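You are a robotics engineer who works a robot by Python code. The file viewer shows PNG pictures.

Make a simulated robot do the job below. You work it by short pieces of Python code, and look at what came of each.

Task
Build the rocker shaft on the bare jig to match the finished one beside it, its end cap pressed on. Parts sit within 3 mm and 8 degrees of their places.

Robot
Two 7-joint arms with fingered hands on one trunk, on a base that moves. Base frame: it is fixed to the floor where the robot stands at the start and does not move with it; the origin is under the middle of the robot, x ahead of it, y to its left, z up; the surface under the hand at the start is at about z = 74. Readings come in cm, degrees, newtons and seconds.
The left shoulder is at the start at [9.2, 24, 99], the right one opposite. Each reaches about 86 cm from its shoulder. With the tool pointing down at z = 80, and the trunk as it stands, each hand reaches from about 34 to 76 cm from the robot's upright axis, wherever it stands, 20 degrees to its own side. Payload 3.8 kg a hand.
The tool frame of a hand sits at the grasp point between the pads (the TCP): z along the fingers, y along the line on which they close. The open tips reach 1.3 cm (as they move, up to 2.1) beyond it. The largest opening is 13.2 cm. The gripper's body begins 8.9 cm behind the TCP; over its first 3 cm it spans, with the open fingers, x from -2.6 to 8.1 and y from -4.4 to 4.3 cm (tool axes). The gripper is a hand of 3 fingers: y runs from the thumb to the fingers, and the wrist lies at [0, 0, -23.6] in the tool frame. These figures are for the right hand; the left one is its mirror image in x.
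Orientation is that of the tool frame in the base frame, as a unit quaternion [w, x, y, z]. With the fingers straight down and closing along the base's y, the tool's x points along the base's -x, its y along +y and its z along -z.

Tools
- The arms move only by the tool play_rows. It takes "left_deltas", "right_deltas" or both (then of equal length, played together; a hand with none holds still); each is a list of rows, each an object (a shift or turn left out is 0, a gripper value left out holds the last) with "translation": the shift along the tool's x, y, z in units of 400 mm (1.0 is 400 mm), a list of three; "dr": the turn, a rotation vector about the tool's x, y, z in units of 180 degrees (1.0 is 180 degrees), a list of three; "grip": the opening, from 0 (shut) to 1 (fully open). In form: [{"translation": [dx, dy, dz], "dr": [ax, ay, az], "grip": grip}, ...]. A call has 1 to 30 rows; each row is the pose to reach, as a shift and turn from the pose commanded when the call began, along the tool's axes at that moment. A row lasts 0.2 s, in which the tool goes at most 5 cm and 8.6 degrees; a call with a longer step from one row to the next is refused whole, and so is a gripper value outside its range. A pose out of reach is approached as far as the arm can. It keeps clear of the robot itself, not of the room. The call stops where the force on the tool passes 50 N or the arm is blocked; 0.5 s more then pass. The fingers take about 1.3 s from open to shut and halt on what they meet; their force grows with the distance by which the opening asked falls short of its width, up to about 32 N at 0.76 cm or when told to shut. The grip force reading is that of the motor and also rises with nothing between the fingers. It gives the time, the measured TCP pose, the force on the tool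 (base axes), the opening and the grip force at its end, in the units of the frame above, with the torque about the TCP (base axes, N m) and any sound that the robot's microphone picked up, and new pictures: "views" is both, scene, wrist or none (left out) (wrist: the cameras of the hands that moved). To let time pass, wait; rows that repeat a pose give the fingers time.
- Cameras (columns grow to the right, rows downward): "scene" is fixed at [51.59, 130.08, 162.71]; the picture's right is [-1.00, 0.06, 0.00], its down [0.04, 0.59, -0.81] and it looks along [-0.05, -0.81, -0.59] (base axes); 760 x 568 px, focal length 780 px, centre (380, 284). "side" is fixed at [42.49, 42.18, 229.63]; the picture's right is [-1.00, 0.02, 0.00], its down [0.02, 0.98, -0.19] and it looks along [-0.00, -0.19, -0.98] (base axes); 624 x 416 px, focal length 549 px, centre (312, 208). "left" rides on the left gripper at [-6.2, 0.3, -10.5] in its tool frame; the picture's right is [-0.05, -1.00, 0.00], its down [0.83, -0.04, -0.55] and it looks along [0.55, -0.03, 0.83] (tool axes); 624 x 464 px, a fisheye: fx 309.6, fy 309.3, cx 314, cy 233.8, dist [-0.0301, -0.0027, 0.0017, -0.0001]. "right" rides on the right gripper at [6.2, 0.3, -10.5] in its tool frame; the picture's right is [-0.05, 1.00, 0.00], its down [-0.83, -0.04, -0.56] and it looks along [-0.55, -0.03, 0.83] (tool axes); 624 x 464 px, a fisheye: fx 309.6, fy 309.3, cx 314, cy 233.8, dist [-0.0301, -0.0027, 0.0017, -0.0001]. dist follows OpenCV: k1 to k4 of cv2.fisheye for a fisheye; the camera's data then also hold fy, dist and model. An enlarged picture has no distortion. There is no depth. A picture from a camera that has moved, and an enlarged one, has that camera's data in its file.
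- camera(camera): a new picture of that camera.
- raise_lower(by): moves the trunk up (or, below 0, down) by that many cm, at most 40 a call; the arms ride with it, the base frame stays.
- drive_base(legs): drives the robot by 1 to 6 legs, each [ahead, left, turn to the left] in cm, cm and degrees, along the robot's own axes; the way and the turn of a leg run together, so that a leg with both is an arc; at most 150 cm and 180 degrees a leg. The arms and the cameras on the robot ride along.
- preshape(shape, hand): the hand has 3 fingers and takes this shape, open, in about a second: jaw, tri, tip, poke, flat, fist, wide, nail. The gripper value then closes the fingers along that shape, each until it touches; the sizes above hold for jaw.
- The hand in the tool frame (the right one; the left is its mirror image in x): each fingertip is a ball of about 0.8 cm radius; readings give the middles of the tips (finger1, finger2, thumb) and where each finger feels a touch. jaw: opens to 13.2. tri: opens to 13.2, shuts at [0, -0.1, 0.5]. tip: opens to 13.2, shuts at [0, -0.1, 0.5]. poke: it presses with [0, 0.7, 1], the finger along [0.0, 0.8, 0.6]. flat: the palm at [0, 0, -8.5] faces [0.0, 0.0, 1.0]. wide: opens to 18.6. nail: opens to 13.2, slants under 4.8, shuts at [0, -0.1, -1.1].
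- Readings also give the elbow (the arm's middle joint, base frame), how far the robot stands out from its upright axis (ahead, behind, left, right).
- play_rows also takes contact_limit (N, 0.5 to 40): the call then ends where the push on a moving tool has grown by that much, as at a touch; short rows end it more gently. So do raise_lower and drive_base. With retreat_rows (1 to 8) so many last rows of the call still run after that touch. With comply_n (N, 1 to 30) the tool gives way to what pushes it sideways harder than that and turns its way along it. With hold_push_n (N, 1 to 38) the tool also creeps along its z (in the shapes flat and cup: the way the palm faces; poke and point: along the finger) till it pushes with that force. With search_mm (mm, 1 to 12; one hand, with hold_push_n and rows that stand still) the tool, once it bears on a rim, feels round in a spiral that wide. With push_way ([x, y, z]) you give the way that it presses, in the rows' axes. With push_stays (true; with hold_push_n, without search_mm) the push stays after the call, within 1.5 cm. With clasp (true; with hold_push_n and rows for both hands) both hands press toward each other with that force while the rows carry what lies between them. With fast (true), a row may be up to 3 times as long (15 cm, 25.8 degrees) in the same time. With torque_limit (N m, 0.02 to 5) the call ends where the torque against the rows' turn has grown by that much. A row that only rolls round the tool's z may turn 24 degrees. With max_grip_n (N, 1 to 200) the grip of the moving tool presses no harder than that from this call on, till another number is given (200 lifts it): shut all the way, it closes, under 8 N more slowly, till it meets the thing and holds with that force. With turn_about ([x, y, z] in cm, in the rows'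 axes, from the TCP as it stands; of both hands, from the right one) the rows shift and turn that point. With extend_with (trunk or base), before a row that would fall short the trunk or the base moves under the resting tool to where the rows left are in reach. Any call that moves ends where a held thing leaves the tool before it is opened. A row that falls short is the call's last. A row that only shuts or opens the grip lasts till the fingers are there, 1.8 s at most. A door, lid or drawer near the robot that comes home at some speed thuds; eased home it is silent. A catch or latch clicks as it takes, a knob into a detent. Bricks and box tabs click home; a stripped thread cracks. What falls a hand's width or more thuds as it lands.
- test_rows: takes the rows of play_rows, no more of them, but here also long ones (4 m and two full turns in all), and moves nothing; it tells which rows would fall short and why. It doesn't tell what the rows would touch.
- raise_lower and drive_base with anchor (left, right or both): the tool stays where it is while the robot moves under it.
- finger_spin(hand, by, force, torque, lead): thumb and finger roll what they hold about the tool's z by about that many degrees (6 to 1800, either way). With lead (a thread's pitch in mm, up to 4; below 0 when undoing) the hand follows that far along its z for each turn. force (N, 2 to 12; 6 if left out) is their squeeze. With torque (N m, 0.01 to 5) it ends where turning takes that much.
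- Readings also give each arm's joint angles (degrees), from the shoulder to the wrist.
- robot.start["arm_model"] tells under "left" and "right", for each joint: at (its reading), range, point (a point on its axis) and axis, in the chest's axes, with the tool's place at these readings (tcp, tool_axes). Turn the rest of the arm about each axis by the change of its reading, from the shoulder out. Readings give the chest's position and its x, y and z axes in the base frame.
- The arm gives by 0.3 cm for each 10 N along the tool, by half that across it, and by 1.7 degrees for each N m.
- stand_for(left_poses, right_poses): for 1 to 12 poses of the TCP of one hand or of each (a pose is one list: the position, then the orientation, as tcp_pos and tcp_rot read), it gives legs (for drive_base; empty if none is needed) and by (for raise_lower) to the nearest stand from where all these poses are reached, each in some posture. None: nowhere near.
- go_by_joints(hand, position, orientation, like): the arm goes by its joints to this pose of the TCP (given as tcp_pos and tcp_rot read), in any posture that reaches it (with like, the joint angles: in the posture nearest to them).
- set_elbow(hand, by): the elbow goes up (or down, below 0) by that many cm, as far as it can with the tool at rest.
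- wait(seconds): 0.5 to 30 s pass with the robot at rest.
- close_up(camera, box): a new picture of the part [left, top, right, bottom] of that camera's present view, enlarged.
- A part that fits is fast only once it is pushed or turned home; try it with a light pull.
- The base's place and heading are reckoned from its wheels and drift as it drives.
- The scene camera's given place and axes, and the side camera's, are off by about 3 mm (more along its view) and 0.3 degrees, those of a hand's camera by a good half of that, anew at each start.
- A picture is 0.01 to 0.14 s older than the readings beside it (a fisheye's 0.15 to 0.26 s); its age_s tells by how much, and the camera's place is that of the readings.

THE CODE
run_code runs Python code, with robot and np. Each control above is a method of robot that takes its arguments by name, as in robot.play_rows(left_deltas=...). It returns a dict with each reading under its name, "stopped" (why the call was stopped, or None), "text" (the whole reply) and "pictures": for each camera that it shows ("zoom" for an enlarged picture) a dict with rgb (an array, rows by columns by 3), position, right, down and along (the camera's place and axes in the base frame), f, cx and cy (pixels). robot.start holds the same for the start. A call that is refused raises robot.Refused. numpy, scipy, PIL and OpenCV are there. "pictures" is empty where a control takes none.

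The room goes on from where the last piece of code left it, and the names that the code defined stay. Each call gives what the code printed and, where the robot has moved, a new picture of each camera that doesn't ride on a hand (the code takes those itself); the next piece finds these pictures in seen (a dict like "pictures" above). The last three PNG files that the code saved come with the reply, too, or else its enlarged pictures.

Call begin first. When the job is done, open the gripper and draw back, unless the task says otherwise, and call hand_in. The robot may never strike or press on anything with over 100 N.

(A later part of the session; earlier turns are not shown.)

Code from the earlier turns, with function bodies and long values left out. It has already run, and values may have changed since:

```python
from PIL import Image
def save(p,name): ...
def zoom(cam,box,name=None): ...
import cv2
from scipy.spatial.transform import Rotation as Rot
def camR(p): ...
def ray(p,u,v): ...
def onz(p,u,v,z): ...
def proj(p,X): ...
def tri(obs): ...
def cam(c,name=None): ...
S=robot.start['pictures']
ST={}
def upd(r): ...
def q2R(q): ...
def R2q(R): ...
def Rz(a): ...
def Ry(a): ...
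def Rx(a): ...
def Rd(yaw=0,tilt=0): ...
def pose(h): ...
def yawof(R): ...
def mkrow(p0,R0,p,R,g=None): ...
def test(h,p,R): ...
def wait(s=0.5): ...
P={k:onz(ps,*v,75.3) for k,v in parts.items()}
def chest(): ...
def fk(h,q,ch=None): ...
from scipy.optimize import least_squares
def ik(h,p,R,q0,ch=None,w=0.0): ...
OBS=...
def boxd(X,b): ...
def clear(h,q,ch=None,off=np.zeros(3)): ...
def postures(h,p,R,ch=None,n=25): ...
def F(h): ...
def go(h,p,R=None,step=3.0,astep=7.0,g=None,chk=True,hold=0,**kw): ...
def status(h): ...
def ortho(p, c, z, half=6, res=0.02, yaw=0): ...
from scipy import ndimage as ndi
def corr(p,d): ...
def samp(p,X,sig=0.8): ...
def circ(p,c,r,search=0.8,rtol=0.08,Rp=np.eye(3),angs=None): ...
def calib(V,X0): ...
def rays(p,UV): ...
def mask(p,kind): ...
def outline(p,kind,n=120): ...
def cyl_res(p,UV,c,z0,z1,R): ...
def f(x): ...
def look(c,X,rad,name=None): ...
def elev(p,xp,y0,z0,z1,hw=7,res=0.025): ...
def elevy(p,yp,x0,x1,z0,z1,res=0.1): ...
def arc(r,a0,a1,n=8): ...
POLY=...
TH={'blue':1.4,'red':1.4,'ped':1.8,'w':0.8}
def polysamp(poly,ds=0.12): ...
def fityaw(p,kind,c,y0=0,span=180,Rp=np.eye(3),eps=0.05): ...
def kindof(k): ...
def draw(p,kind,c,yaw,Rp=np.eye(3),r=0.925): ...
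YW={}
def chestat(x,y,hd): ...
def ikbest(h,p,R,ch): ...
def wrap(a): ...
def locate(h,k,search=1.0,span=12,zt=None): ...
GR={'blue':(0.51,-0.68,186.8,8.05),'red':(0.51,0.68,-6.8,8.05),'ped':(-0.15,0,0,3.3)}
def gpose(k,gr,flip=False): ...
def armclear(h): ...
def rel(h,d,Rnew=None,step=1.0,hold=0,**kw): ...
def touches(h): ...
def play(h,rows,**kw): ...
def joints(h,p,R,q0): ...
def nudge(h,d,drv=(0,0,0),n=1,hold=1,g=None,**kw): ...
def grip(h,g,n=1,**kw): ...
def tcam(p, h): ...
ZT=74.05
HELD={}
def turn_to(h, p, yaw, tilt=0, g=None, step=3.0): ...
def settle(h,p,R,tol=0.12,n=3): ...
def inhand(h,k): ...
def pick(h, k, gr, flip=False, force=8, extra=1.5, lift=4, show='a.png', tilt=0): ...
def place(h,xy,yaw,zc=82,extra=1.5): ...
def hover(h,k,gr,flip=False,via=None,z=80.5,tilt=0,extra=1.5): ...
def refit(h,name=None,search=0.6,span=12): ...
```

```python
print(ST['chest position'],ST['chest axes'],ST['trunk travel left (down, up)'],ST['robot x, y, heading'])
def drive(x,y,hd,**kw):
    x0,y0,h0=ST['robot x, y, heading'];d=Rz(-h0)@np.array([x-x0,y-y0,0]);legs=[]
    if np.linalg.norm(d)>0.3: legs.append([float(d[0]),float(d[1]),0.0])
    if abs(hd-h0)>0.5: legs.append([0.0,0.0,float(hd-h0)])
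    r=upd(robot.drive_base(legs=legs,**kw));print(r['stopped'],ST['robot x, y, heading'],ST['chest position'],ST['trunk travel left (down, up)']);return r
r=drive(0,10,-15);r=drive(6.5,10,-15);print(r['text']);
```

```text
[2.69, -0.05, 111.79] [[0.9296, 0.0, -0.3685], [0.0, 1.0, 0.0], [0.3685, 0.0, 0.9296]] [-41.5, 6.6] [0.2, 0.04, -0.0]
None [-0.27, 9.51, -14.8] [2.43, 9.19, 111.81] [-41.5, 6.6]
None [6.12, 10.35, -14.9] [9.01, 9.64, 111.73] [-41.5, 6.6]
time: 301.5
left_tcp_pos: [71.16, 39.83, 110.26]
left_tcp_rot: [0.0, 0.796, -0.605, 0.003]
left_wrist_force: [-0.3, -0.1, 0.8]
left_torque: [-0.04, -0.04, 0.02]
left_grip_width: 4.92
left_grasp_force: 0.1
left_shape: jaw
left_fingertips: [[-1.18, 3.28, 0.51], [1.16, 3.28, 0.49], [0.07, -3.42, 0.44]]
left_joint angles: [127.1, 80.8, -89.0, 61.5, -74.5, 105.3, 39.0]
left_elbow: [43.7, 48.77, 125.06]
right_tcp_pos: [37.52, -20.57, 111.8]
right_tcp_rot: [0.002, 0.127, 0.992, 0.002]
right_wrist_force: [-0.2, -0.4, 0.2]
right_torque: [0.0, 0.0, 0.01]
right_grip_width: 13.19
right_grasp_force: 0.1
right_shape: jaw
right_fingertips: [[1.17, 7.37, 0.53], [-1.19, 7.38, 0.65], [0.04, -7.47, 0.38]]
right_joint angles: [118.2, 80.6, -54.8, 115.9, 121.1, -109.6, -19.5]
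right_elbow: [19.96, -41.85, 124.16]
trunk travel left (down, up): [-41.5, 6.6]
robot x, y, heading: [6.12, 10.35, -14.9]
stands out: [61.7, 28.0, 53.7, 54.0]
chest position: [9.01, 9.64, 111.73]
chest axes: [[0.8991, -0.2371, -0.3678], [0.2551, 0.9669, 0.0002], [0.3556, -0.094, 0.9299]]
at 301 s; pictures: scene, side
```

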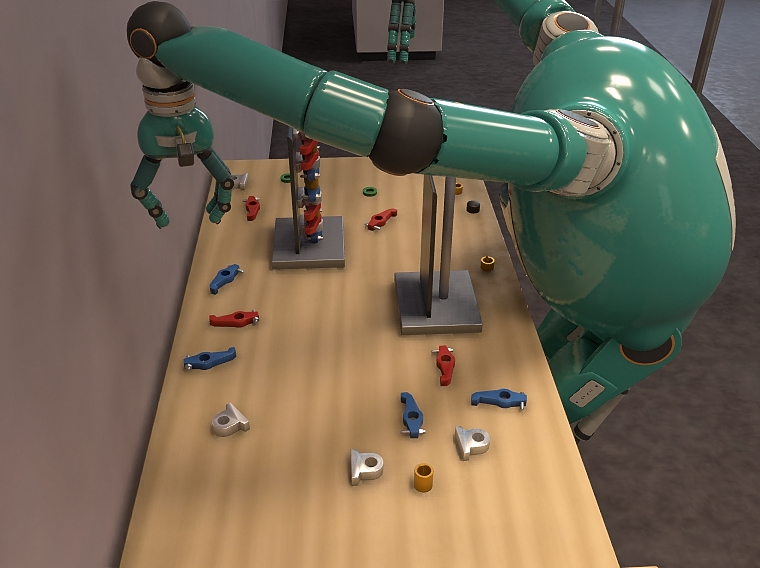

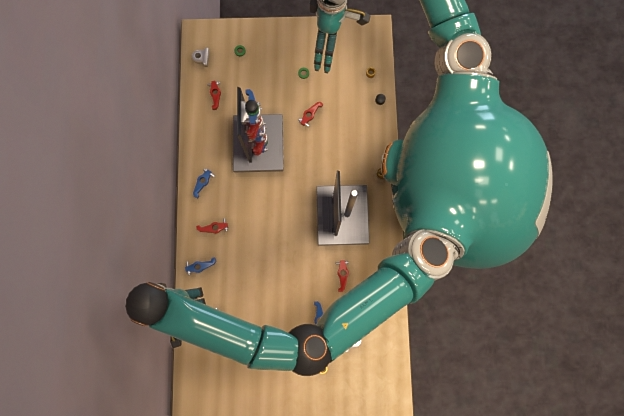

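```python
print('wall',onz(S['side'],220,5,0),onz(S['scene'],272,140,0),onz(S['scene'],288,10,0))
def pick(h,k,gr,flip=False,force=8,extra=1.5,lift=4,show='a.png',tilt=0,search=1.2):
    locate(h,k,search=search);xy,yw=gpose(k,gr,flip);R=Rd(yw,tilt)
    go(h,[*xy,77.9],R,hold=1,g=(gr[3]+extra)/13.2);locate(h,k,search=0.4,span=4);xy,yw=gpose(k,gr,flip);R=Rd(yw,tilt)
    xy=xy-R[:2,2]*0.45
    settle(h,[*xy,77.7],R)
    r=nudge(h,[0,0,-3.0],n=15,hold=0,contact_limit=3.0)
    z=pose(h)[0][2]
    if z>75.75+1.2*abs(np.sin(np.radians(tilt))): raise Exception('touched too high')
    nudge(h,[0,0,0.12]);inhand(h,k);grip(h,0,3,max_grip_n=force);wait(.6)
    print('grip w',ST[h+'_grip_width'],'f',ST[h+'_grasp_force'],ST.get(h+'_touch'))
    if abs(ST[h+'_grip_width']-gr[3])>0.9: raise Exception('odd width')
    nudge(h,[0,0,lift],n=int(lift/0.8));refit(h,show,search=0.8,span=15)
P['pedB']=np.array([70,44,75.85])
go('left',[66,44,92]);hover('left','pedB',GR['ped'],via=[67,44,86]);status('left')
pick('left','pedB',GR['ped']);status('left')
```

```text
wall [ 81.607 -97.309   0.   ] [  82.463 -214.135    0.   ] [  82.062 -419.678    0.   ]
{'bare': 10.5, 'master': 40.5, 'table': 17.2, 'wall': 6.4}
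{'bare': 10.4, 'master': 40.5, 'table': 11.8, 'wall': 6.4}
left [70.2  44.04 80.49] yaw -142.91 z [ 0.003 -0.008 -1.   ] F [ 0.1 -0.3  0. ] w 4.78 gf 0.0 q [98.2, 82.8, -100.7, 74.3, -71.4, 64.0, 149.7]
pedB at [69.831 43.89  75.85 ] r 0.926 e 0.0020 yaw -142.7 s 10.2
pedB at [70.024 43.977 75.85 ] r 0.935 e 0.0020 yaw -142.4 s 8.7
STOPPED stopped in row 14 (left hand): the force on the tool changed by as much as was asked; the  [70.03 43.97 75.37] [-0.1 -0.1  0.5]
grip w 2.94 f 7.9 [[-1.09, 1.91, 0.55], [0.66, 1.5, 0.4], [-0.18, -1.68, 0.45]]
in hand [-0.389  0.094 -0.31 ] r 0.941 e 0.0068 dyaw -0.9 s 7.1
left [70.   44.15 79.57] yaw -142.44 z [-0.003  0.003 -1.   ] F [ 0.14 -0.24 -0.66] w 2.93 gf 8.1 q [96.6, 82.2, -99.8, 74.1, -72.3, 63.8, 150.6]
at 320 s; pictures: scene, side, a.png
```

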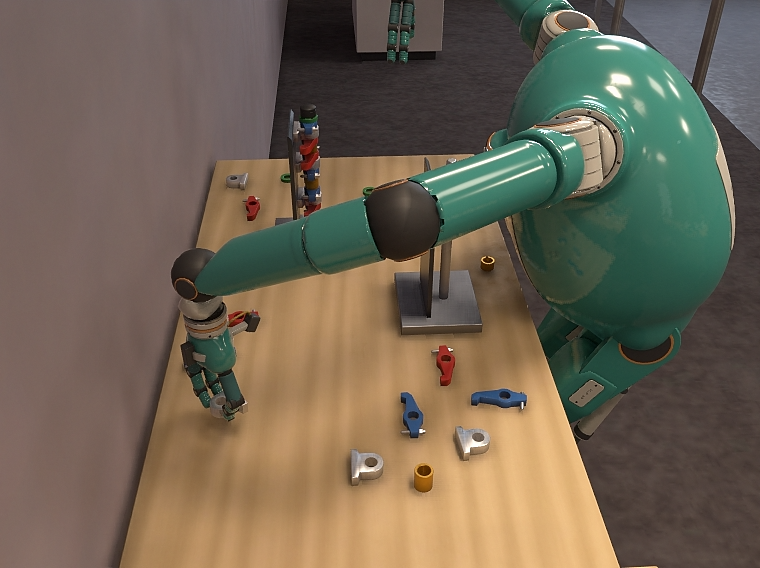

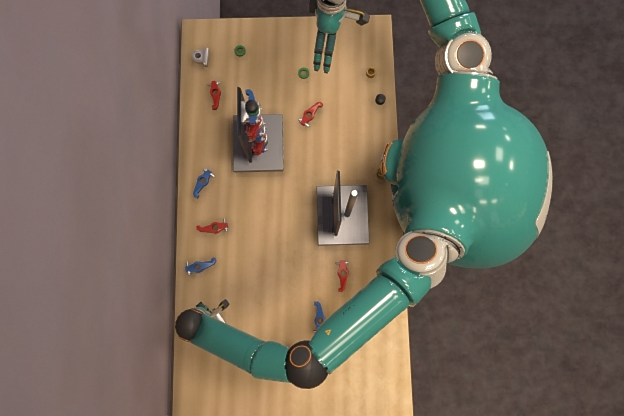

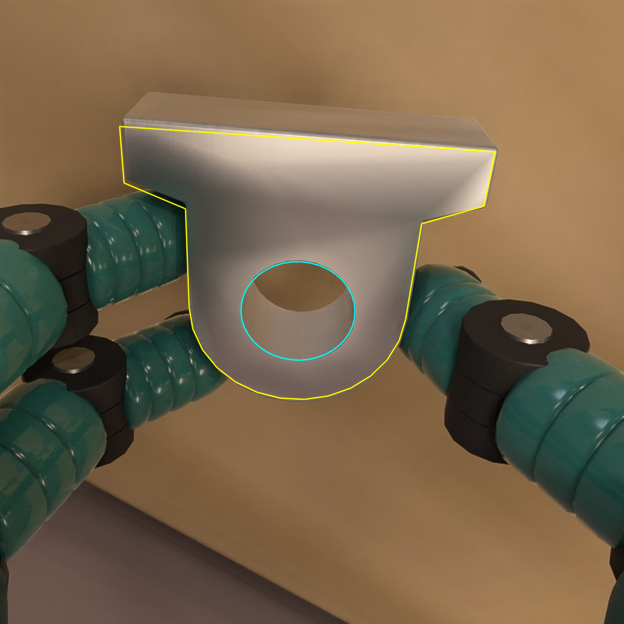

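```python
def model_edges(kd):
    E=[]
    X,N=polysamp(POLY[kd],0.1);th=TH[kd]
    E.append((X,N,0));E.append((X-[0,0,th],N,1))
    a=np.linspace(0,2*np.pi,70,endpoint=False);N2=np.c_[np.cos(a),np.sin(a),0*a]
    E.append((N2*0.925,N2,0));E.append((N2*0.925-[0,0,th],N2,2))
    return E
def fit6(p,kd,c,Rp,wins=(9,6,4,3),E=None,th=None,rin=0.9,prior=0.0):
    E=E or model_edges(kd);th=th or TH[kd]
    if '_f' not in p: samp(p,np.zeros((1,3))+c)
    G=np.sqrt(p['_f']+4)
    for w in wins:
        o=Rp.T@(np.array(p['position'])-c);Xs=[];Ns=[]
        for X,N,t in E:
            if t==0: m=np.ones(len(X),bool)
            elif t==1: v=o-X;m=(N*v).sum(1)/np.linalg.norm(v,axis=1)>0.12
            elif t==2: v=o-X;Q=X+v*(-X[:,2]/v[:,2])[:,None];m=np.linalg.norm(Q[:,:2],axis=1)<rin-0.05
            elif t==3: v=o-X;m=(N*v).sum(1)/np.linalg.norm(v,axis=1)<-0.0
            Xs.append(X[m]);Ns.append(N[m])
        X=np.vstack(Xs);N=np.vstack(Ns);T=np.cross([0,0,1],N)
        uv=proj(p,c+X@Rp.T);tg=proj(p,c+(X+T*.01)@Rp.T)-uv;tg/=np.linalg.norm(tg,axis=1)[:,None];n2=np.c_[tg[:,1],-tg[:,0]]
        s=np.arange(-w-1,w+1.01,0.25);Q=uv[:,None]+n2[:,None]*s[None,:,None]-0.5
        V=np.stack([ndi.map_coordinates(G[...,k],[Q[...,1],Q[...,0]],order=1,mode='nearest') for k in range(3)],-1)
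        gr=np.linalg.norm(V[:,8:]-V[:,:-8],axis=-1);ss=s[4:-4];k=(gr*np.exp(-(ss/w)**2/2)).argmax(1);mag=gr[np.arange(len(k)),k]
        tgt=uv+n2*ss[k][:,None];wt=np.clip((mag-0.15)/0.6,0,1)
        def f(x):
            R2=Rp@Rot.from_rotvec(x[3:]).as_matrix()
            return np.r_[((proj(p,c+x[:3]+X@R2.T)-tgt)*n2).sum(1)*wt,x[5]*1.0]
        sol=least_squares(f,np.zeros(6),loss='cauchy',f_scale=0.7 if w<7 else 1.5,x_scale=[1,1,1,.3,.3,.3])
        c=c+sol.x[:3];Rp=Rp@Rot.from_rotvec(sol.x[3:]).as_matrix()
    good=wt>0.5;im=p['rgb'].copy()
    for u,v in proj(p,c+X@Rp.T): cv2.circle(im,(int(u*4-2),int(v*4-2)),4,(255,255,0),-1,cv2.LINE_AA,2)
    return c,Rp,float(np.median(np.abs(sol.fun[:-1][good]))),im
def refit(h,name=None,search=0.6,span=12):
    k,c_,Rp=HELD[h];kd=kindof(k);wait(.5);t,R=pose(h);c=t+R@c_;z=look(h,c,6 if kd!='ped' else 4.5)
    c,r_,e=circ(z,c,0.925,search=search,rtol=0.0,Rp=R@Rp);y,s=fityaw(z,kd,c,0,span,Rp=R@Rp)
    c,Rw,e,im=fit6(z,kd,c,R@Rp@Rz(y))
    HELD[h]=(k,R.T@(c-t),R.T@Rw);print('in hand',HELD[h][1],'up in part frame',np.degrees(Rw.T@-R[:,2])[:2],'yaw rel %.1f'%wrap(np.degrees(np.arctan2(Rw[1,0],Rw[0,0]))-yawof(R)),'e %.2f'%e)
    if name: Image.fromarray(im).save(name)
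    return im
refit('left','a.png');refit('left');wait(3);refit('left');
zz=look('scene',pose('left')[0],6,'b.png')
```

```text
in hand [-0.441  0.084 -0.389] up in part frame [-2.272 -0.901] yaw rel -1.1 e 0.25
in hand [-0.44   0.05  -0.391] up in part frame [-2.02  -0.259] yaw rel -1.2 e 0.25
in hand [-0.44   0.028 -0.393] up in part frame [-1.927  0.   ] yaw rel -1.1 e 0.25
at 325 s; pictures: scene, side, a.png, b.png
```

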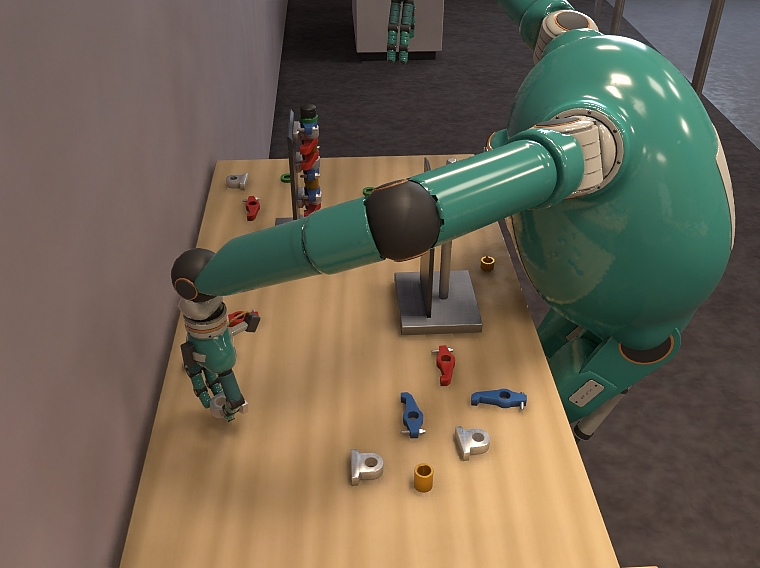

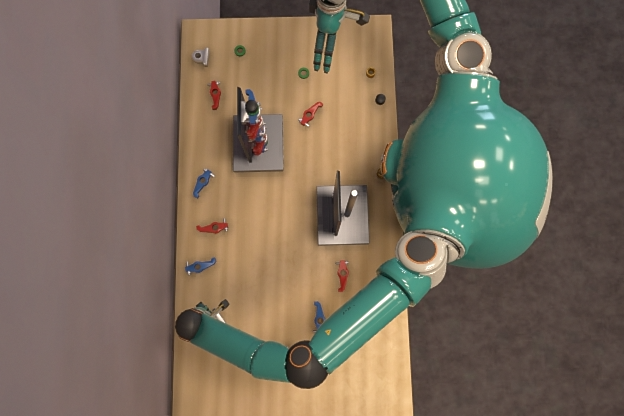

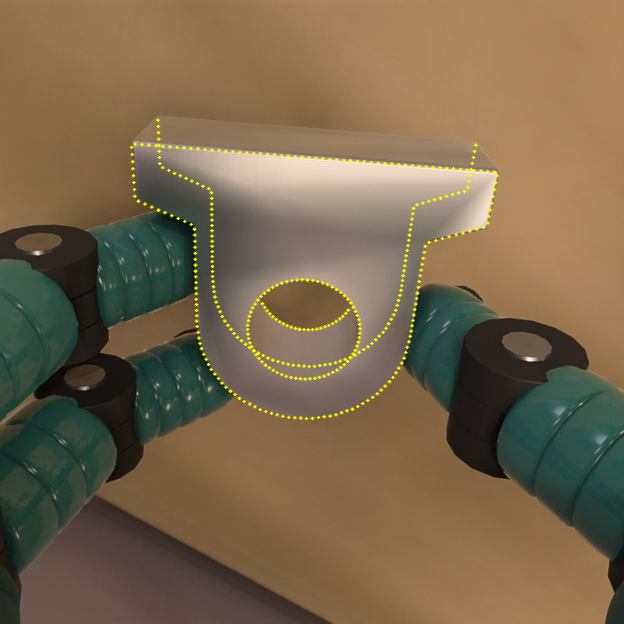

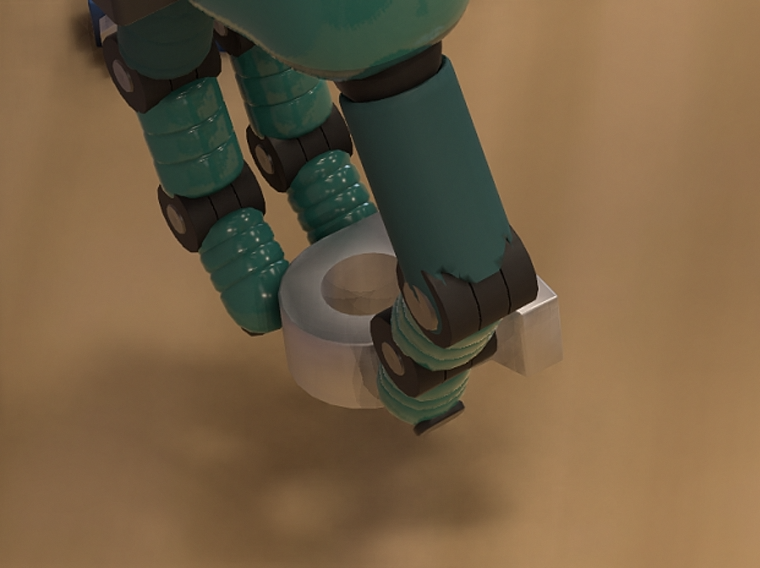

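```python
_ps=polysamp
def polysamp(poly,ds=0.12):
    X,N=_ps(poly,ds);A=np.sum(poly[:,0]*np.roll(poly[:,1],-1)-poly[:,1]*np.roll(poly[:,0],-1))
    return X,N*np.sign(A)
refit('left','a.png')
go('left',[60,52,83]);place('left',[47,62],60);Image.fromarray(locate('left','pedB')).save('b.png');status('left')
go('left',[58,48,86])
P['redC']=np.array([69.9,17.6,75.45])
# end-to-end for redC: hand yaw
print(gpose('redC',GR['red']))
```

```text
in hand [-0.454  0.028 -0.412] up in part frame [-1.594  0.018] yaw rel -1.2 e 0.25
STOPPED stopped in row 8 (left hand): the force on the tool changed by as much as was asked; the c [46.66 61.58 75.4 ] [ 0.  -0.5 -0.3]
placed pedB [46.849 61.98  75.825] 60.11523597768796
pedB at [46.789 61.873 75.85 ] r 0.936 e 0.0020 yaw 58.9 s 10.2
left [46.58 61.42 80.53] yaw 61.34 z [ 0.01   0.027 -1.   ] F [-0.09  0.13  0.28] w 4.66 gf 0.1 q [81.1, 125.1, -103.9, 109.3, -76.4, 46.8, -18.6]
(array([70.707, 17.244]), -85.3)
at 341 s; pictures: scene, side, a.png, b.png
```

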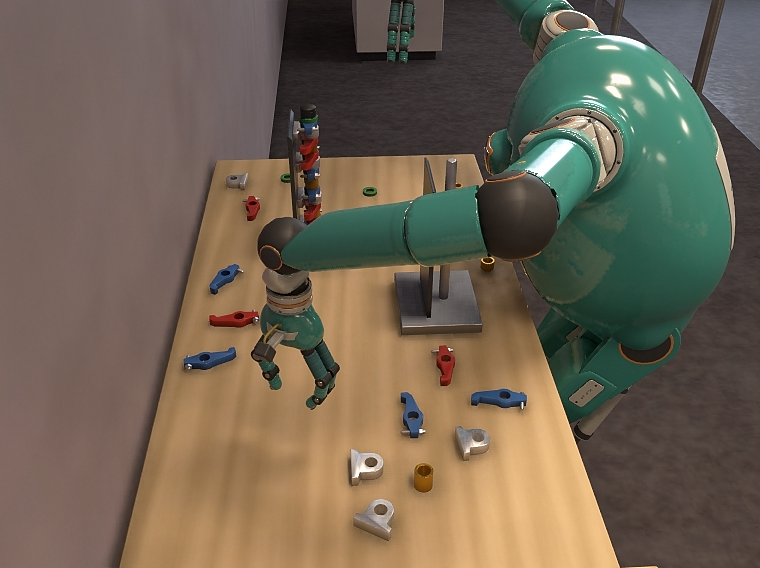

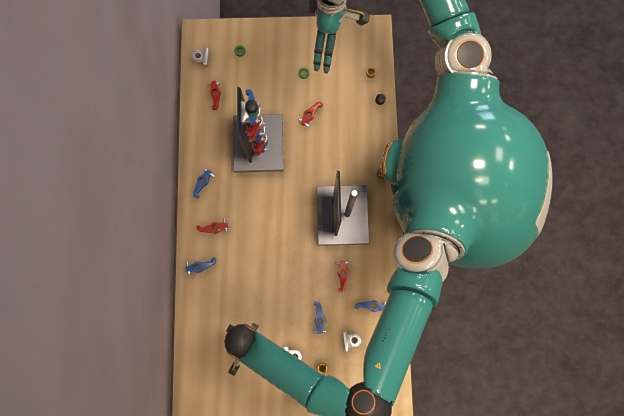

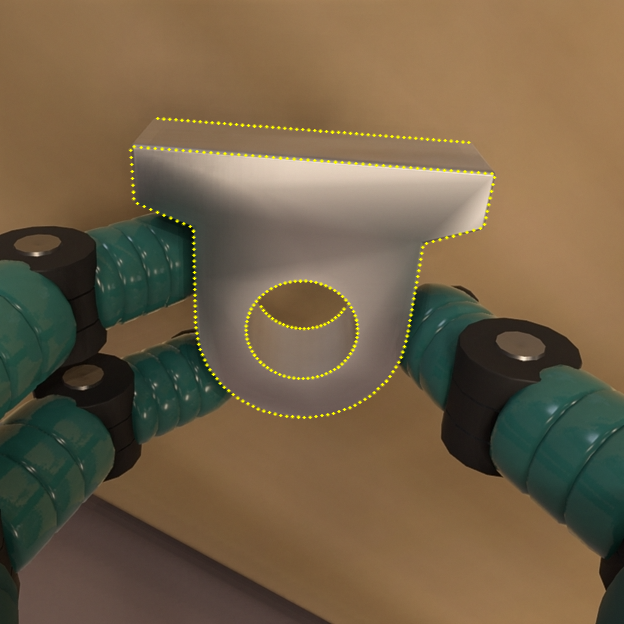

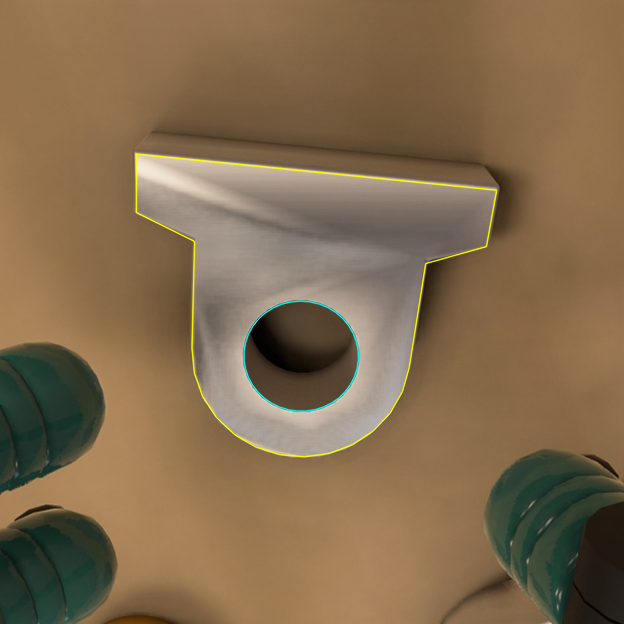

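```python
hover('left','redC',GR['red'],via=[65,32,87]);status('left')
pick('left','redC',GR['red']);status('left')
go('left',[60,30,82])
for p_ in([42,30.5,75.5],[49,30.5,75.5]): print(test('left',p_,Rd(-7))['text'].split('\n')[0],ikbest('left',p_,Rd(-7),None))
```

```text
{'bare': 8.3, 'master': 15.6, 'table': 17.5, 'wall': 5.8}
{'bare': 7.8, 'master': 15.3, 'table': 11.7, 'wall': 5.9}
left [70.68 17.47 80.44] yaw -85.22 z [ 0.003 -0.003 -1.   ] F [-0.8  0.3 -0.5] w 9.48 gf 0.1 q [97.6, 54.3, -83.3, 71.4, -86.5, 75.5, -122.3]
redC at [69.92 17.5  75.45] r 0.928 e 0.0040 yaw -78.8 s 5.1
redC at [69.943 17.478 75.45 ] r 0.924 e 0.0056 yaw -78.7 s 5.2
STOPPED stopped in row 13 (left hand): the force on the tool changed by as much as was asked; the  [70.85 17.19 75.37] [-1.1  0.1  1.2]
grip w 7.78 f 7.9 [[-0.53, 4.39, 0.33], [0.68, 4.52, 0.48], [0.12, -4.22, 0.43]]
in hand [ 0.518 -0.777 -0.026] up in part frame [-0.663  0.003] yaw rel 8.1 e 0.43
left [70.82 17.14 79.45] yaw -85.54 z [ 0.004 -0.001 -1.   ] F [ 0.01 -0.05 -0.6 ] w 7.77 gf 8.2 q [96.8, 53.3, -83.0, 70.5, -87.4, 75.1, -122.7]
every row is in reach (array([  91.62 ,   89.322, -105.574,  141.103, -117.218,   58.66 ,   -3.362]), np.float64(0.0008006906569252352))
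every row is in reach (array([  99.408,   86.401, -109.283,  127.92 , -105.357,   54.834,  -15.915]), np.float64(0.0006879877457096477))
at 361 s; pictures: scene, side, a.png
```

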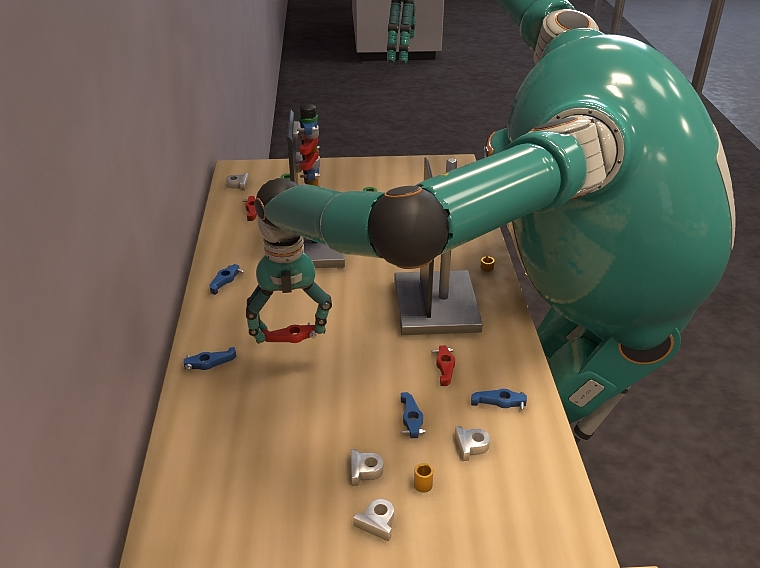

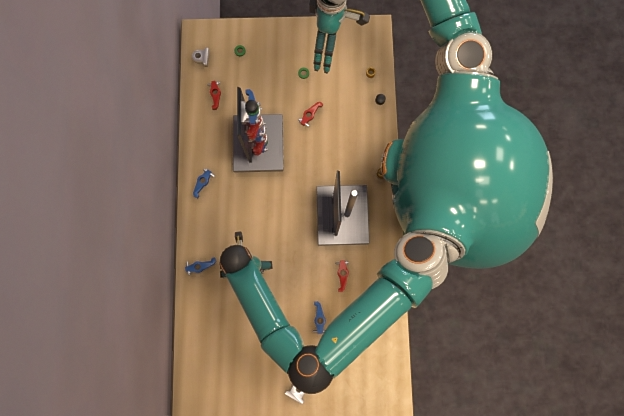

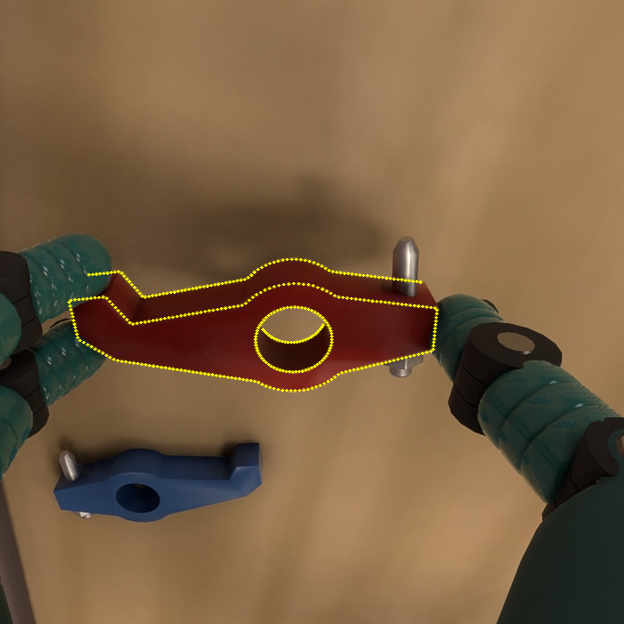

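```python
turn_to('left',[55,32,82],-8)
place('left',[43.5,30.7],0);Image.fromarray(locate('left','redC')).save('b.png');status('left');print(armclear('left'))
go('left',[56,34,86])
# cross grip: closing along the part's X, centred on the bore
GRX=(0,0,90,2.75)
P['blueB']=np.array([74.7,28.7,75.45])
print(gpose('blueB',GRX,True))
turn_to('left',[62,32,86],100);turn_to('left',[66,30,86],191,g=4.5/13.2)
go('left',[74.5,28.7,81],Rd(191,-6),hold=1);status('left');print(armclear('left'))
Image.fromarray(locate('left','blueB',search=1.2)).save('a.png')
```

```text
STOPPED stopped in row 8 (left hand): the force on the tool changed by as much as was asked; the c [44.06 31.43 75.57] [0.  0.7 1.1]
placed redC [43.435 30.735 75.59 ] -0.19577232138514225
redC at [43.362 31.016 75.45 ] r 0.929 e 0.0022 yaw 1.1 s 6.8
left [44.   31.5  80.59] yaw -8.26 z [ 0.012 -0.001 -1.   ] F [ 0.08  0.   -0.22] w 9.65 gf 0.1 q [82.2, 96.3, -84.8, 141.5, -105.2, 65.4, -15.0]
{'bare': 7.1, 'master': 28.4, 'table': 12.0, 'wall': 32.7}
(array([74.7, 28.7]), 191.0)
left [74.44 28.68 81.04] yaw -169.08 z [ 0.106  0.02  -0.994] F [ 0.1 -1.  -0.5] w 4.54 gf 0.1 q [88.7, 64.7, -75.5, 71.9, -93.4, 73.4, 143.8]
{'bare': 9.6, 'master': 25.7, 'table': 12.4, 'wall': 4.0}
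blueB at [74.747 28.584 75.45 ] r 0.931 e 0.0026 yaw -78.8 s 5.6
at 382 s; pictures: scene, side, b.png, a.png
```

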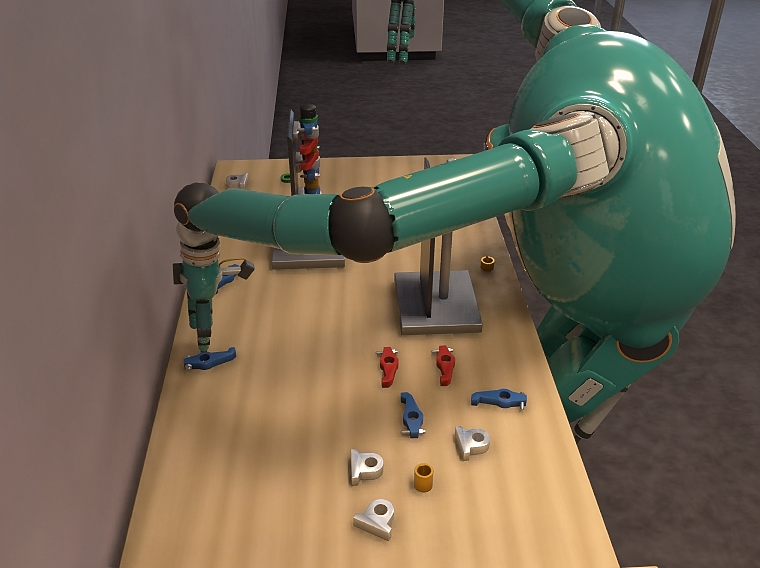

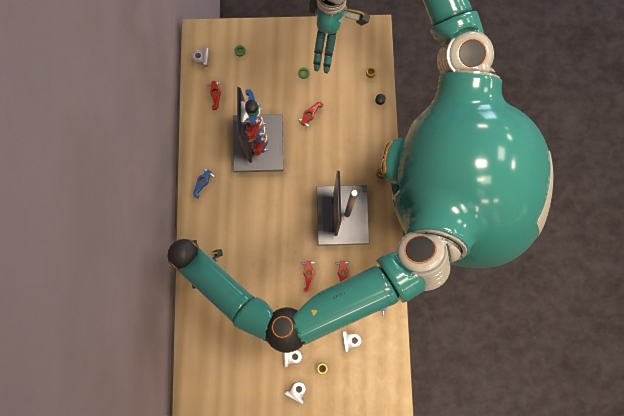

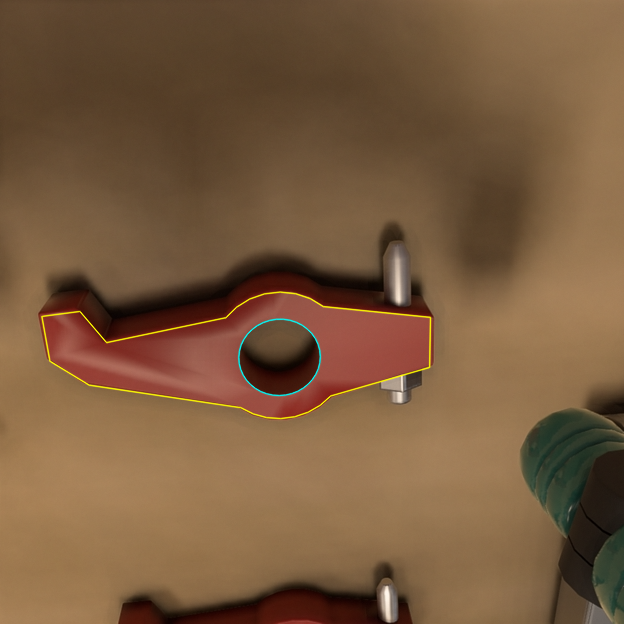

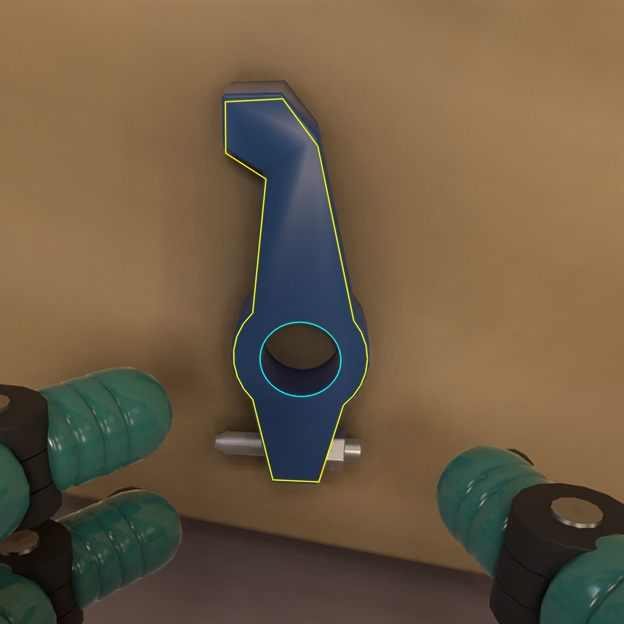

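```python
pick('left','blueB',GRX,flip=True,tilt=-5,extra=1.8);status('left')
nudge('left',[-10,3,3],n=5)
place('left',[50.5,31.5],0,extra=1.0);Image.fromarray(locate('left','blueB')).save('b.png');status('left')
```

```text
blueB at [74.764 28.582 75.45 ] r 0.931 e 0.0035 yaw -78.8 s 5.4
blueB at [74.821 28.566 75.45 ] r 0.932 e 0.0036 yaw -78.9 s 5.4
STOPPED stopped in row 12 (left hand): the force on the tool changed by as much as was asked; the  [74.7  28.55 75.49] [-1.2  0.3 -0.4]
grip w 2.64 f 7.1 [[-0.83, 1.38, 0.53], [0.73, 1.53, 0.41], [0.01, -1.52, 0.43]]
in hand [-0.26   0.042 -0.077] up in part frame [-0.123 -4.004] yaw rel 88.5 e 0.49
left [74.94 28.61 79.52] yaw -169.11 z [ 0.083  0.01  -0.996] F [ 0.1   0.14 -0.65] w 2.57 gf 7.6 q [89.6, 63.0, -77.6, 68.1, -91.0, 72.5, 141.4]
STOPPED stopped in row 7 (left hand): the force on the tool changed by as much as was asked; the c [50.66 31.78 75.66] [ 0.3 -0.8  1.1]
placed blueB [50.711 31.516 75.718] 0.3634601933937463
blueB at [50.446 31.849 75.45 ] r 0.930 e 0.0035 yaw -1.1 s 6.5
left [50.38 31.8  80.76] yaw -88.13 z [-0.003  0.072 -0.997] F [-0.1   0.17  0.25] w 4.02 gf 0.0 q [80.6, 89.1, -78.0, 127.7, -99.3, 73.1, -103.3]
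at 410 s; pictures: scene, side, a.png, b.png
```

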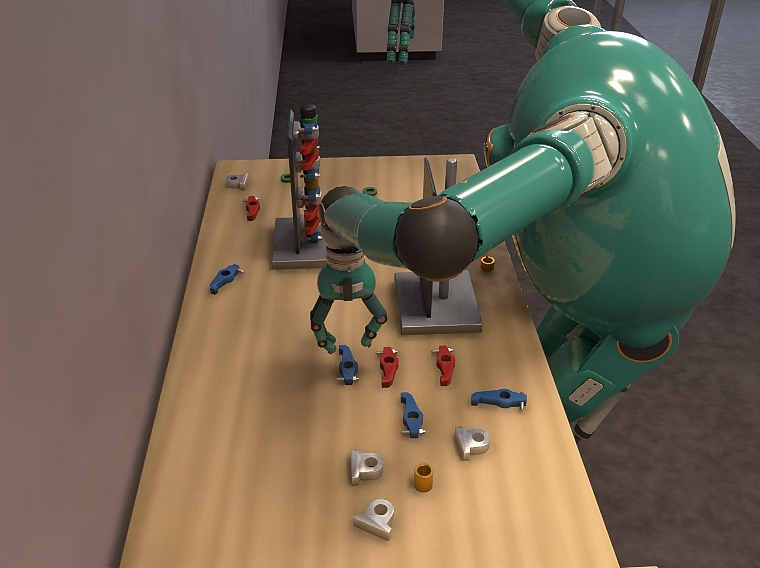

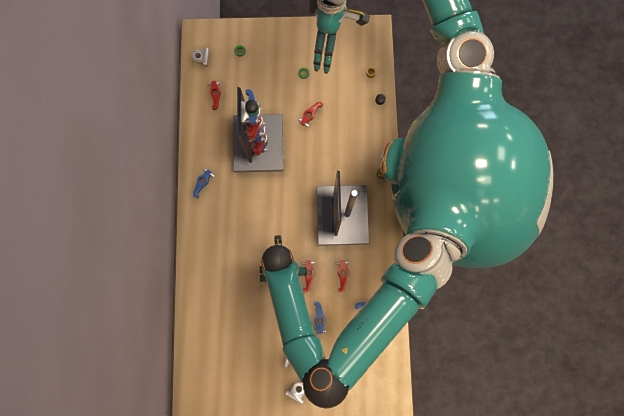

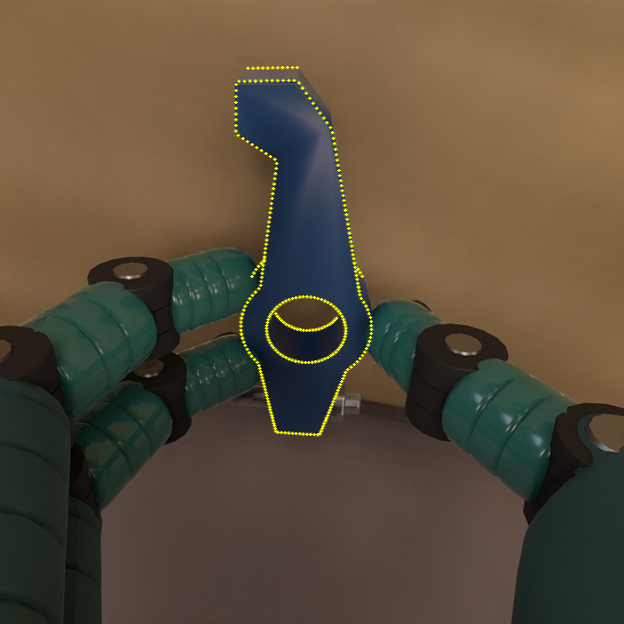

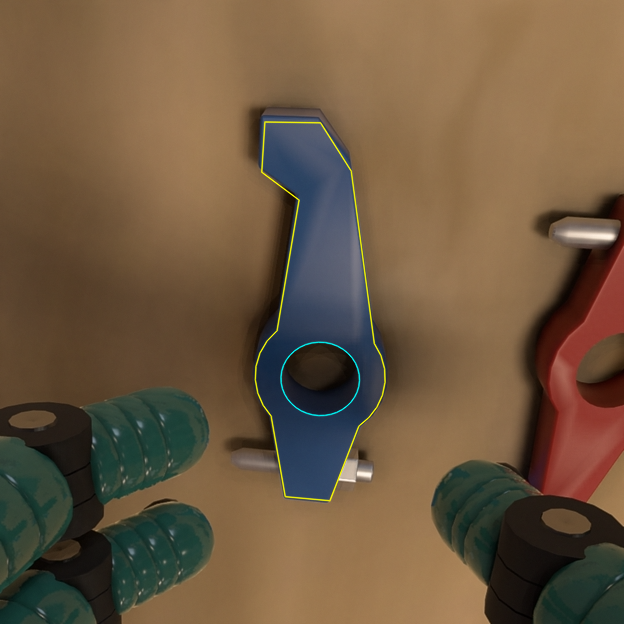

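```python
P['blueA']=np.array([73.7,3.7,75.45])
go('left',[62,30,88]);turn_to('left',[70,20,88],-124,g=4.6/13.2);status('left');print(armclear('left'))
q0=np.array(ST['left_joint angles'])
for tl in (0,-5):
  for dq in (0,-20,-40):
    q1=q0.copy();q1[2]+=dq;q1[0]-=dq*.6
    q,e=ik('left',np.array([73.7,3.7,75.5]),Rd(-124,tl),q1);print(tl,q.round(0),round(e,2),clear('left',q),fk('left',q)[2][3].round(0))
print(test('left',[73.7,3.7,75.5],Rd(-124))['text'])
```

```text
left [69.73 20.16 88.11] yaw -124.21 z [ 0.002 -0.004 -1.   ] F [ 0.  -0.7 -0.5] w 4.62 gf 0.0 q [95.8, 60.4, -72.3, 77.6, -88.5, 86.0, -161.1]
{'bare': 9.4, 'master': 18.2, 'table': 19.4, 'wall': 6.8}
0 [  97.   22.  -81.   30.  -90.   74. -170.] 1.38 {'bare': -0.7, 'master': 5.3, 'table': 7.1, 'wall': 4.4} [ 49.  22. 107.]
0 [  97.   22.  -81.   30.  -90.   74. -170.] 1.38 {'bare': -0.7, 'master': 5.3, 'table': 7.1, 'wall': 4.4} [ 49.  22. 107.]
0 [  97.   22.  -81.   30.  -90.   74. -170.] 1.38 {'bare': -0.7, 'master': 5.3, 'table': 7.1, 'wall': 4.4} [ 49.  22. 107.]
-5 [  99.   18.  -85.   25.  -90.   75. -170.] 0.89 {'bare': -1.6, 'master': 3.4, 'table': 7.0, 'wall': 5.0} [ 48.  20. 107.]
-5 [  99.   18.  -85.   25.  -90.   75. -170.] 0.89 {'bare': -1.6, 'master': 3.4, 'table': 7.0, 'wall': 5.0} [ 48.  20. 107.]
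-5 [  99.   18.  -85.   25.  -90.   75. -170.] 0.89 {'bare': -1.5, 'master': 3.4, 'table': 7.0, 'wall': 5.0} [ 48.  20. 107.]
left hand would fall short: row 1 (row 1: joint 7 at its end (1 is at the shoulder); short by 2.2 cm and 0.0 degrees; the last pose is in reach with the trunk moved by -15.0 cm; with extend_with the robot looks for a place from which the rows are in reach)
left fingertips at the last pose, as now bent (base frame): [[75.8, 0.9, 74.9], [77.2, 2.9, 74.9], [71.3, 5.5, 75.0]]
at 413 s; pictures: scene, side
```

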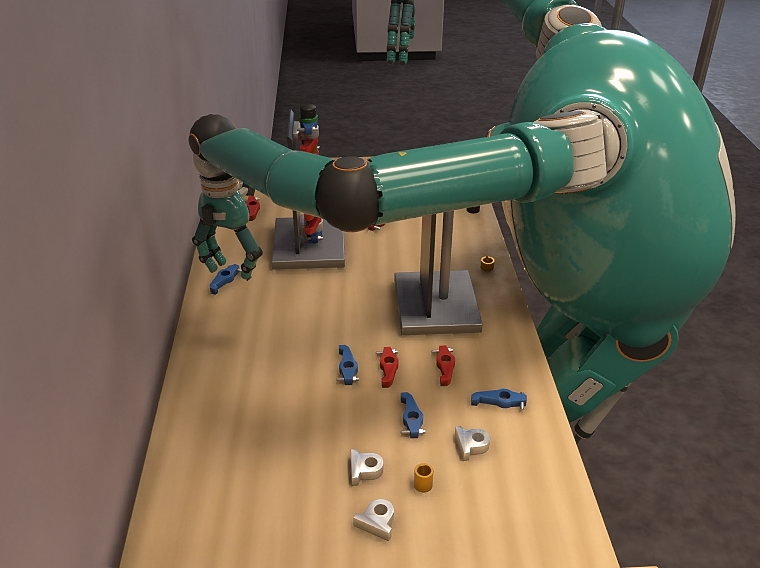

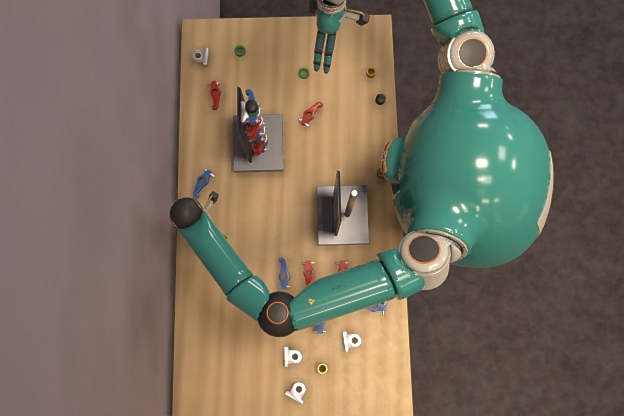

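```python
def chestat(x,y,hd,z=111.8):
    zs=[100.18,110.0,111.8,118.15];cx=np.interp(z,zs,[5.35,3.15,2.5,-1.7]);pt=np.interp(z,zs,[32.5,23.9,21.6,7.8])
    return np.array([x,y,0])+Rz(hd)@np.array([cx,0,z]),Rz(hd)@Ry(pt)
OBS['bare']=([35.3,8.3,74],[37,21.2,102.3]);OBS['shaft']=([31.7,13.6,74],[33.9,15.7,104.5])
res_=[]
for yb in(0,5,10,15):
  for hd in(-15,-25,-35):
    for zt in(111.8,114.5):
      for tl in(0,-8):
        ch=chestat(6.5,yb,hd,zt)
        q,e=ik('left',np.array([73.6,3.9,75.6]),Rd(153,tl),np.array([100,50,-90,60,-85,70,110.]),ch)
        c_=clear('left',q,ch);res_.append((min(c_['bare'],c_['shaft'],c_['master']),yb,hd,zt,tl,round(e,2),q.round(0),c_))
for r_ in sorted([r_ for r_ in res_ if r_[5]<0.1],key=lambda t:-t[0])[:14]: print(r_[1:])
```

```text
(10, -35, 114.5, -8, np.float64(0.0), array([ 87.,  61., -93.,  73., -89.,  56., 130.]), {'bare': 6.2, 'master': 6.2, 'table': 6.9, 'wall': 5.0, 'shaft': 8.0})
(15, -35, 114.5, -8, np.float64(0.0), array([ 88.,  53., -93.,  64., -88.,  58., 130.]), {'bare': 7.5, 'master': 6.2, 'table': 6.9, 'wall': 5.0, 'shaft': 10.5})
(15, -25, 111.8, -8, np.float64(0.0), array([ 99.,  43., -90.,  58., -88.,  64., 127.]), {'bare': 6.0, 'master': 6.2, 'table': 6.9, 'wall': 5.0, 'shaft': 10.1})
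(15, -35, 111.8, -8, np.float64(0.0), array([ 96.,  60., -91.,  74., -90.,  61., 135.]), {'bare': 6.0, 'master': 6.2, 'table': 6.9, 'wall': 5.0, 'shaft': 9.3})
(15, -35, 114.5, 0, np.float64(0.0), array([ 88.,  46., -90.,  50., -80.,  68., 119.]), {'bare': 5.9, 'master': 7.3, 'table': 7.0, 'wall': 2.9, 'shaft': 9.1})
(15, -25, 114.5, -8, np.float64(0.0), array([ 91.,  34., -91.,  45., -85.,  62., 119.]), {'bare': 5.8, 'master': 6.0, 'table': 6.9, 'wall': 5.0, 'shaft': 9.6})
(5, -35, 114.5, -8, np.float64(0.0), array([ 85.,  68., -94.,  79., -89.,  53., 129.]), {'bare': 5.5, 'master': 6.2, 'table': 6.9, 'wall': 5.0, 'shaft': 5.5})
(10, -25, 114.5, -8, np.float64(0.0), array([ 90.,  44., -91.,  57., -87.,  60., 122.]), {'bare': 5.4, 'master': 6.1, 'table': 6.9, 'wall': 5.0, 'shaft': 8.2})
(10, -35, 114.5, 0, np.float64(0.0), array([ 87.,  55., -92.,  61., -80.,  65., 120.]), {'bare': 5.3, 'master': 7.4, 'table': 7.0, 'wall': 2.9, 'shaft': 7.0})
(15, -35, 111.8, 0, np.float64(0.0), array([ 96.,  55., -90.,  62., -82.,  69., 125.]), {'bare': 5.0, 'master': 7.7, 'table': 7.0, 'wall': 2.9, 'shaft': 8.4})
(5, -35, 114.5, 0, np.float64(0.0), array([ 85.,  63., -93.,  68., -80.,  62., 119.]), {'bare': 4.9, 'master': 7.3, 'table': 7.0, 'wall': 2.9, 'shaft': 4.9})
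(5, -25, 114.5, -8, np.float64(0.0), array([ 89.,  52., -92.,  65., -88.,  58., 122.]), {'bare': 4.7, 'master': 6.1, 'table': 6.9, 'wall': 5.0, 'shaft': 6.2})
(10, -25, 111.8, -8, np.float64(0.0), array([ 98.,  51., -90.,  68., -90.,  62., 127.]), {'bare': 4.5, 'master': 6.2, 'table': 6.9, 'wall': 5.0, 'shaft': 7.6})
(0, -25, 114.5, -8, np.float64(0.0), array([ 87.,  59., -93.,  71., -88.,  56., 120.]), {'bare': 4.4, 'master': 6.0, 'table': 6.9, 'wall': 5.0, 'shaft': 4.2})
at 413 s; pictures: none, as the robot has not moved
```

```python
turn_to('left',[62,40,90],-10);turn_to('left',[58,52,108],130)
r=upd(robot.raise_lower(by=2.5))
r=drive(5.2,12,-30,contact_limit=10)
status('left');status('right');print(armclear('left'),armclear('right'))
```

```text
None [5.46, 12.0, -29.9] [6.3, 11.59, 115.17] [-44.8, 3.4]
left [ 66.07  38.85 110.3 ] yaw 115.07 z [-0.001 -0.002 -1.   ] F [ 0.2  0.1 -0.2] w 4.62 gf 0.1 q [62.9, 105.9, -29.6, 87.2, -74.4, 106.9, 62.4]
right [ 27.53 -26.   114.17] yaw -29.65 z [ 0.009  0.004 -1.   ] F [ 0.7 -0.3  0.3] w 13.19 gf 0.1 q [100.6, 73.4, -41.8, 113.9, 115.3, -114.9, -18.2]
{'bare': 13.9, 'master': 38.4, 'table': 34.2, 'wall': 10.5, 'shaft': 13.8} {'bare': 36.8, 'master': 30.7, 'table': 38.8, 'wall': 49.3, 'shaft': 36.0}
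at 426 s; pictures: scene, side
```

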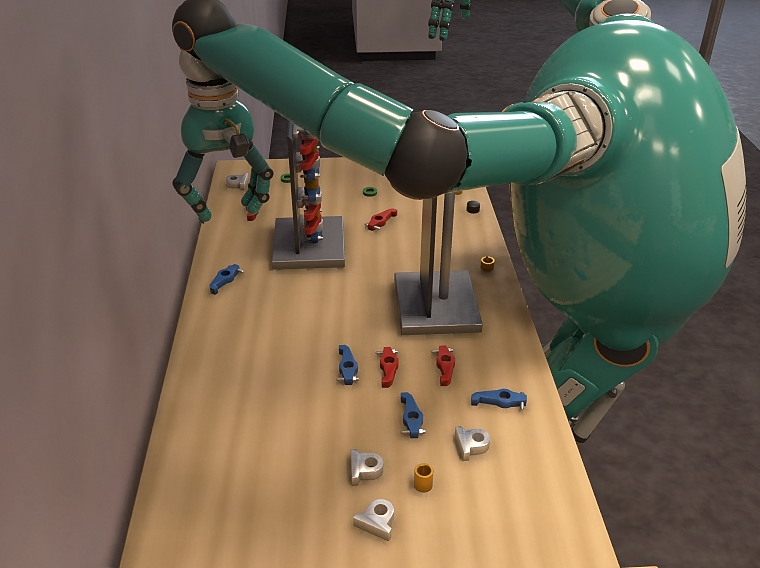

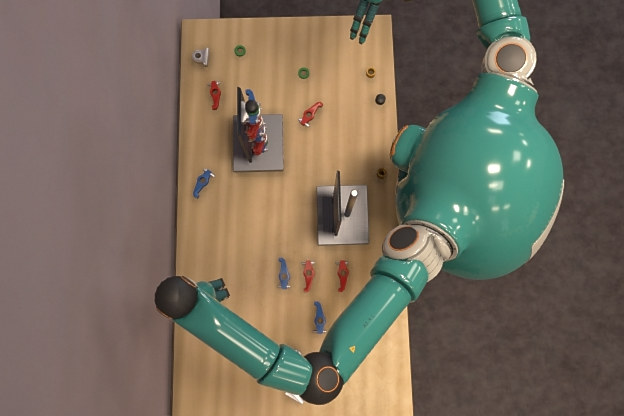

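```python
GRB2=(0.55,-1.05,6.8,8.3)
go('left',[69,25,98],Rd(140),g=9.8/13.2);print(armclear('left'),ST['left_joint angles'])
go('left',[70,14,88],Rd(153,-8));print(armclear('left'),ST['left_joint angles'])
xy,yw=gpose('blueA',GRB2);print(xy,yw)
go('left',[xy[0]-1,xy[1]+3,84],Rd(153,-8));print(armclear('left'),ST['left_joint angles'])
go('left',[*xy,81],Rd(153,-8));print(armclear('left'),ST['left_joint angles'])
print(test('left',[*xy,75.3],Rd(153,-8))['text'])
Image.fromarray(locate('left','blueA',search=1.5)).save('a.png')
```

```text
{'bare': 12.8, 'master': 22.7, 'table': 29.4, 'wall': 7.5, 'shaft': 13.8} [67.4, 81.9, -36.9, 90.2, -89.9, 101.3, 104.3]
{'bare': 10.2, 'master': 13.0, 'table': 19.1, 'wall': 8.8, 'shaft': 12.8} [65.6, 66.7, -43.1, 90.9, -106.0, 88.5, 127.0]
[73.831  4.878] 152.8
{'bare': 7.0, 'master': 8.3, 'table': 15.3, 'wall': 5.8, 'shaft': 10.7} [71.8, 53.5, -47.9, 73.8, -111.5, 85.9, 123.5]
{'bare': 5.2, 'master': 7.1, 'table': 12.2, 'wall': 4.9, 'shaft': 9.1} [73.2, 47.2, -49.7, 64.7, -113.7, 82.1, 121.5]
every row is in reach
left fingertips at the last pose, as now bent (base frame): [[70.3, 0.2, 74.6], [72.5, -0.8, 74.9], [76.6, 9.9, 74.9]]
blueA at [73.753  3.562 75.45 ] r 0.929 e 0.0040 yaw 146.3 s 5.0
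at 431 s; pictures: scene, side, a.png
```

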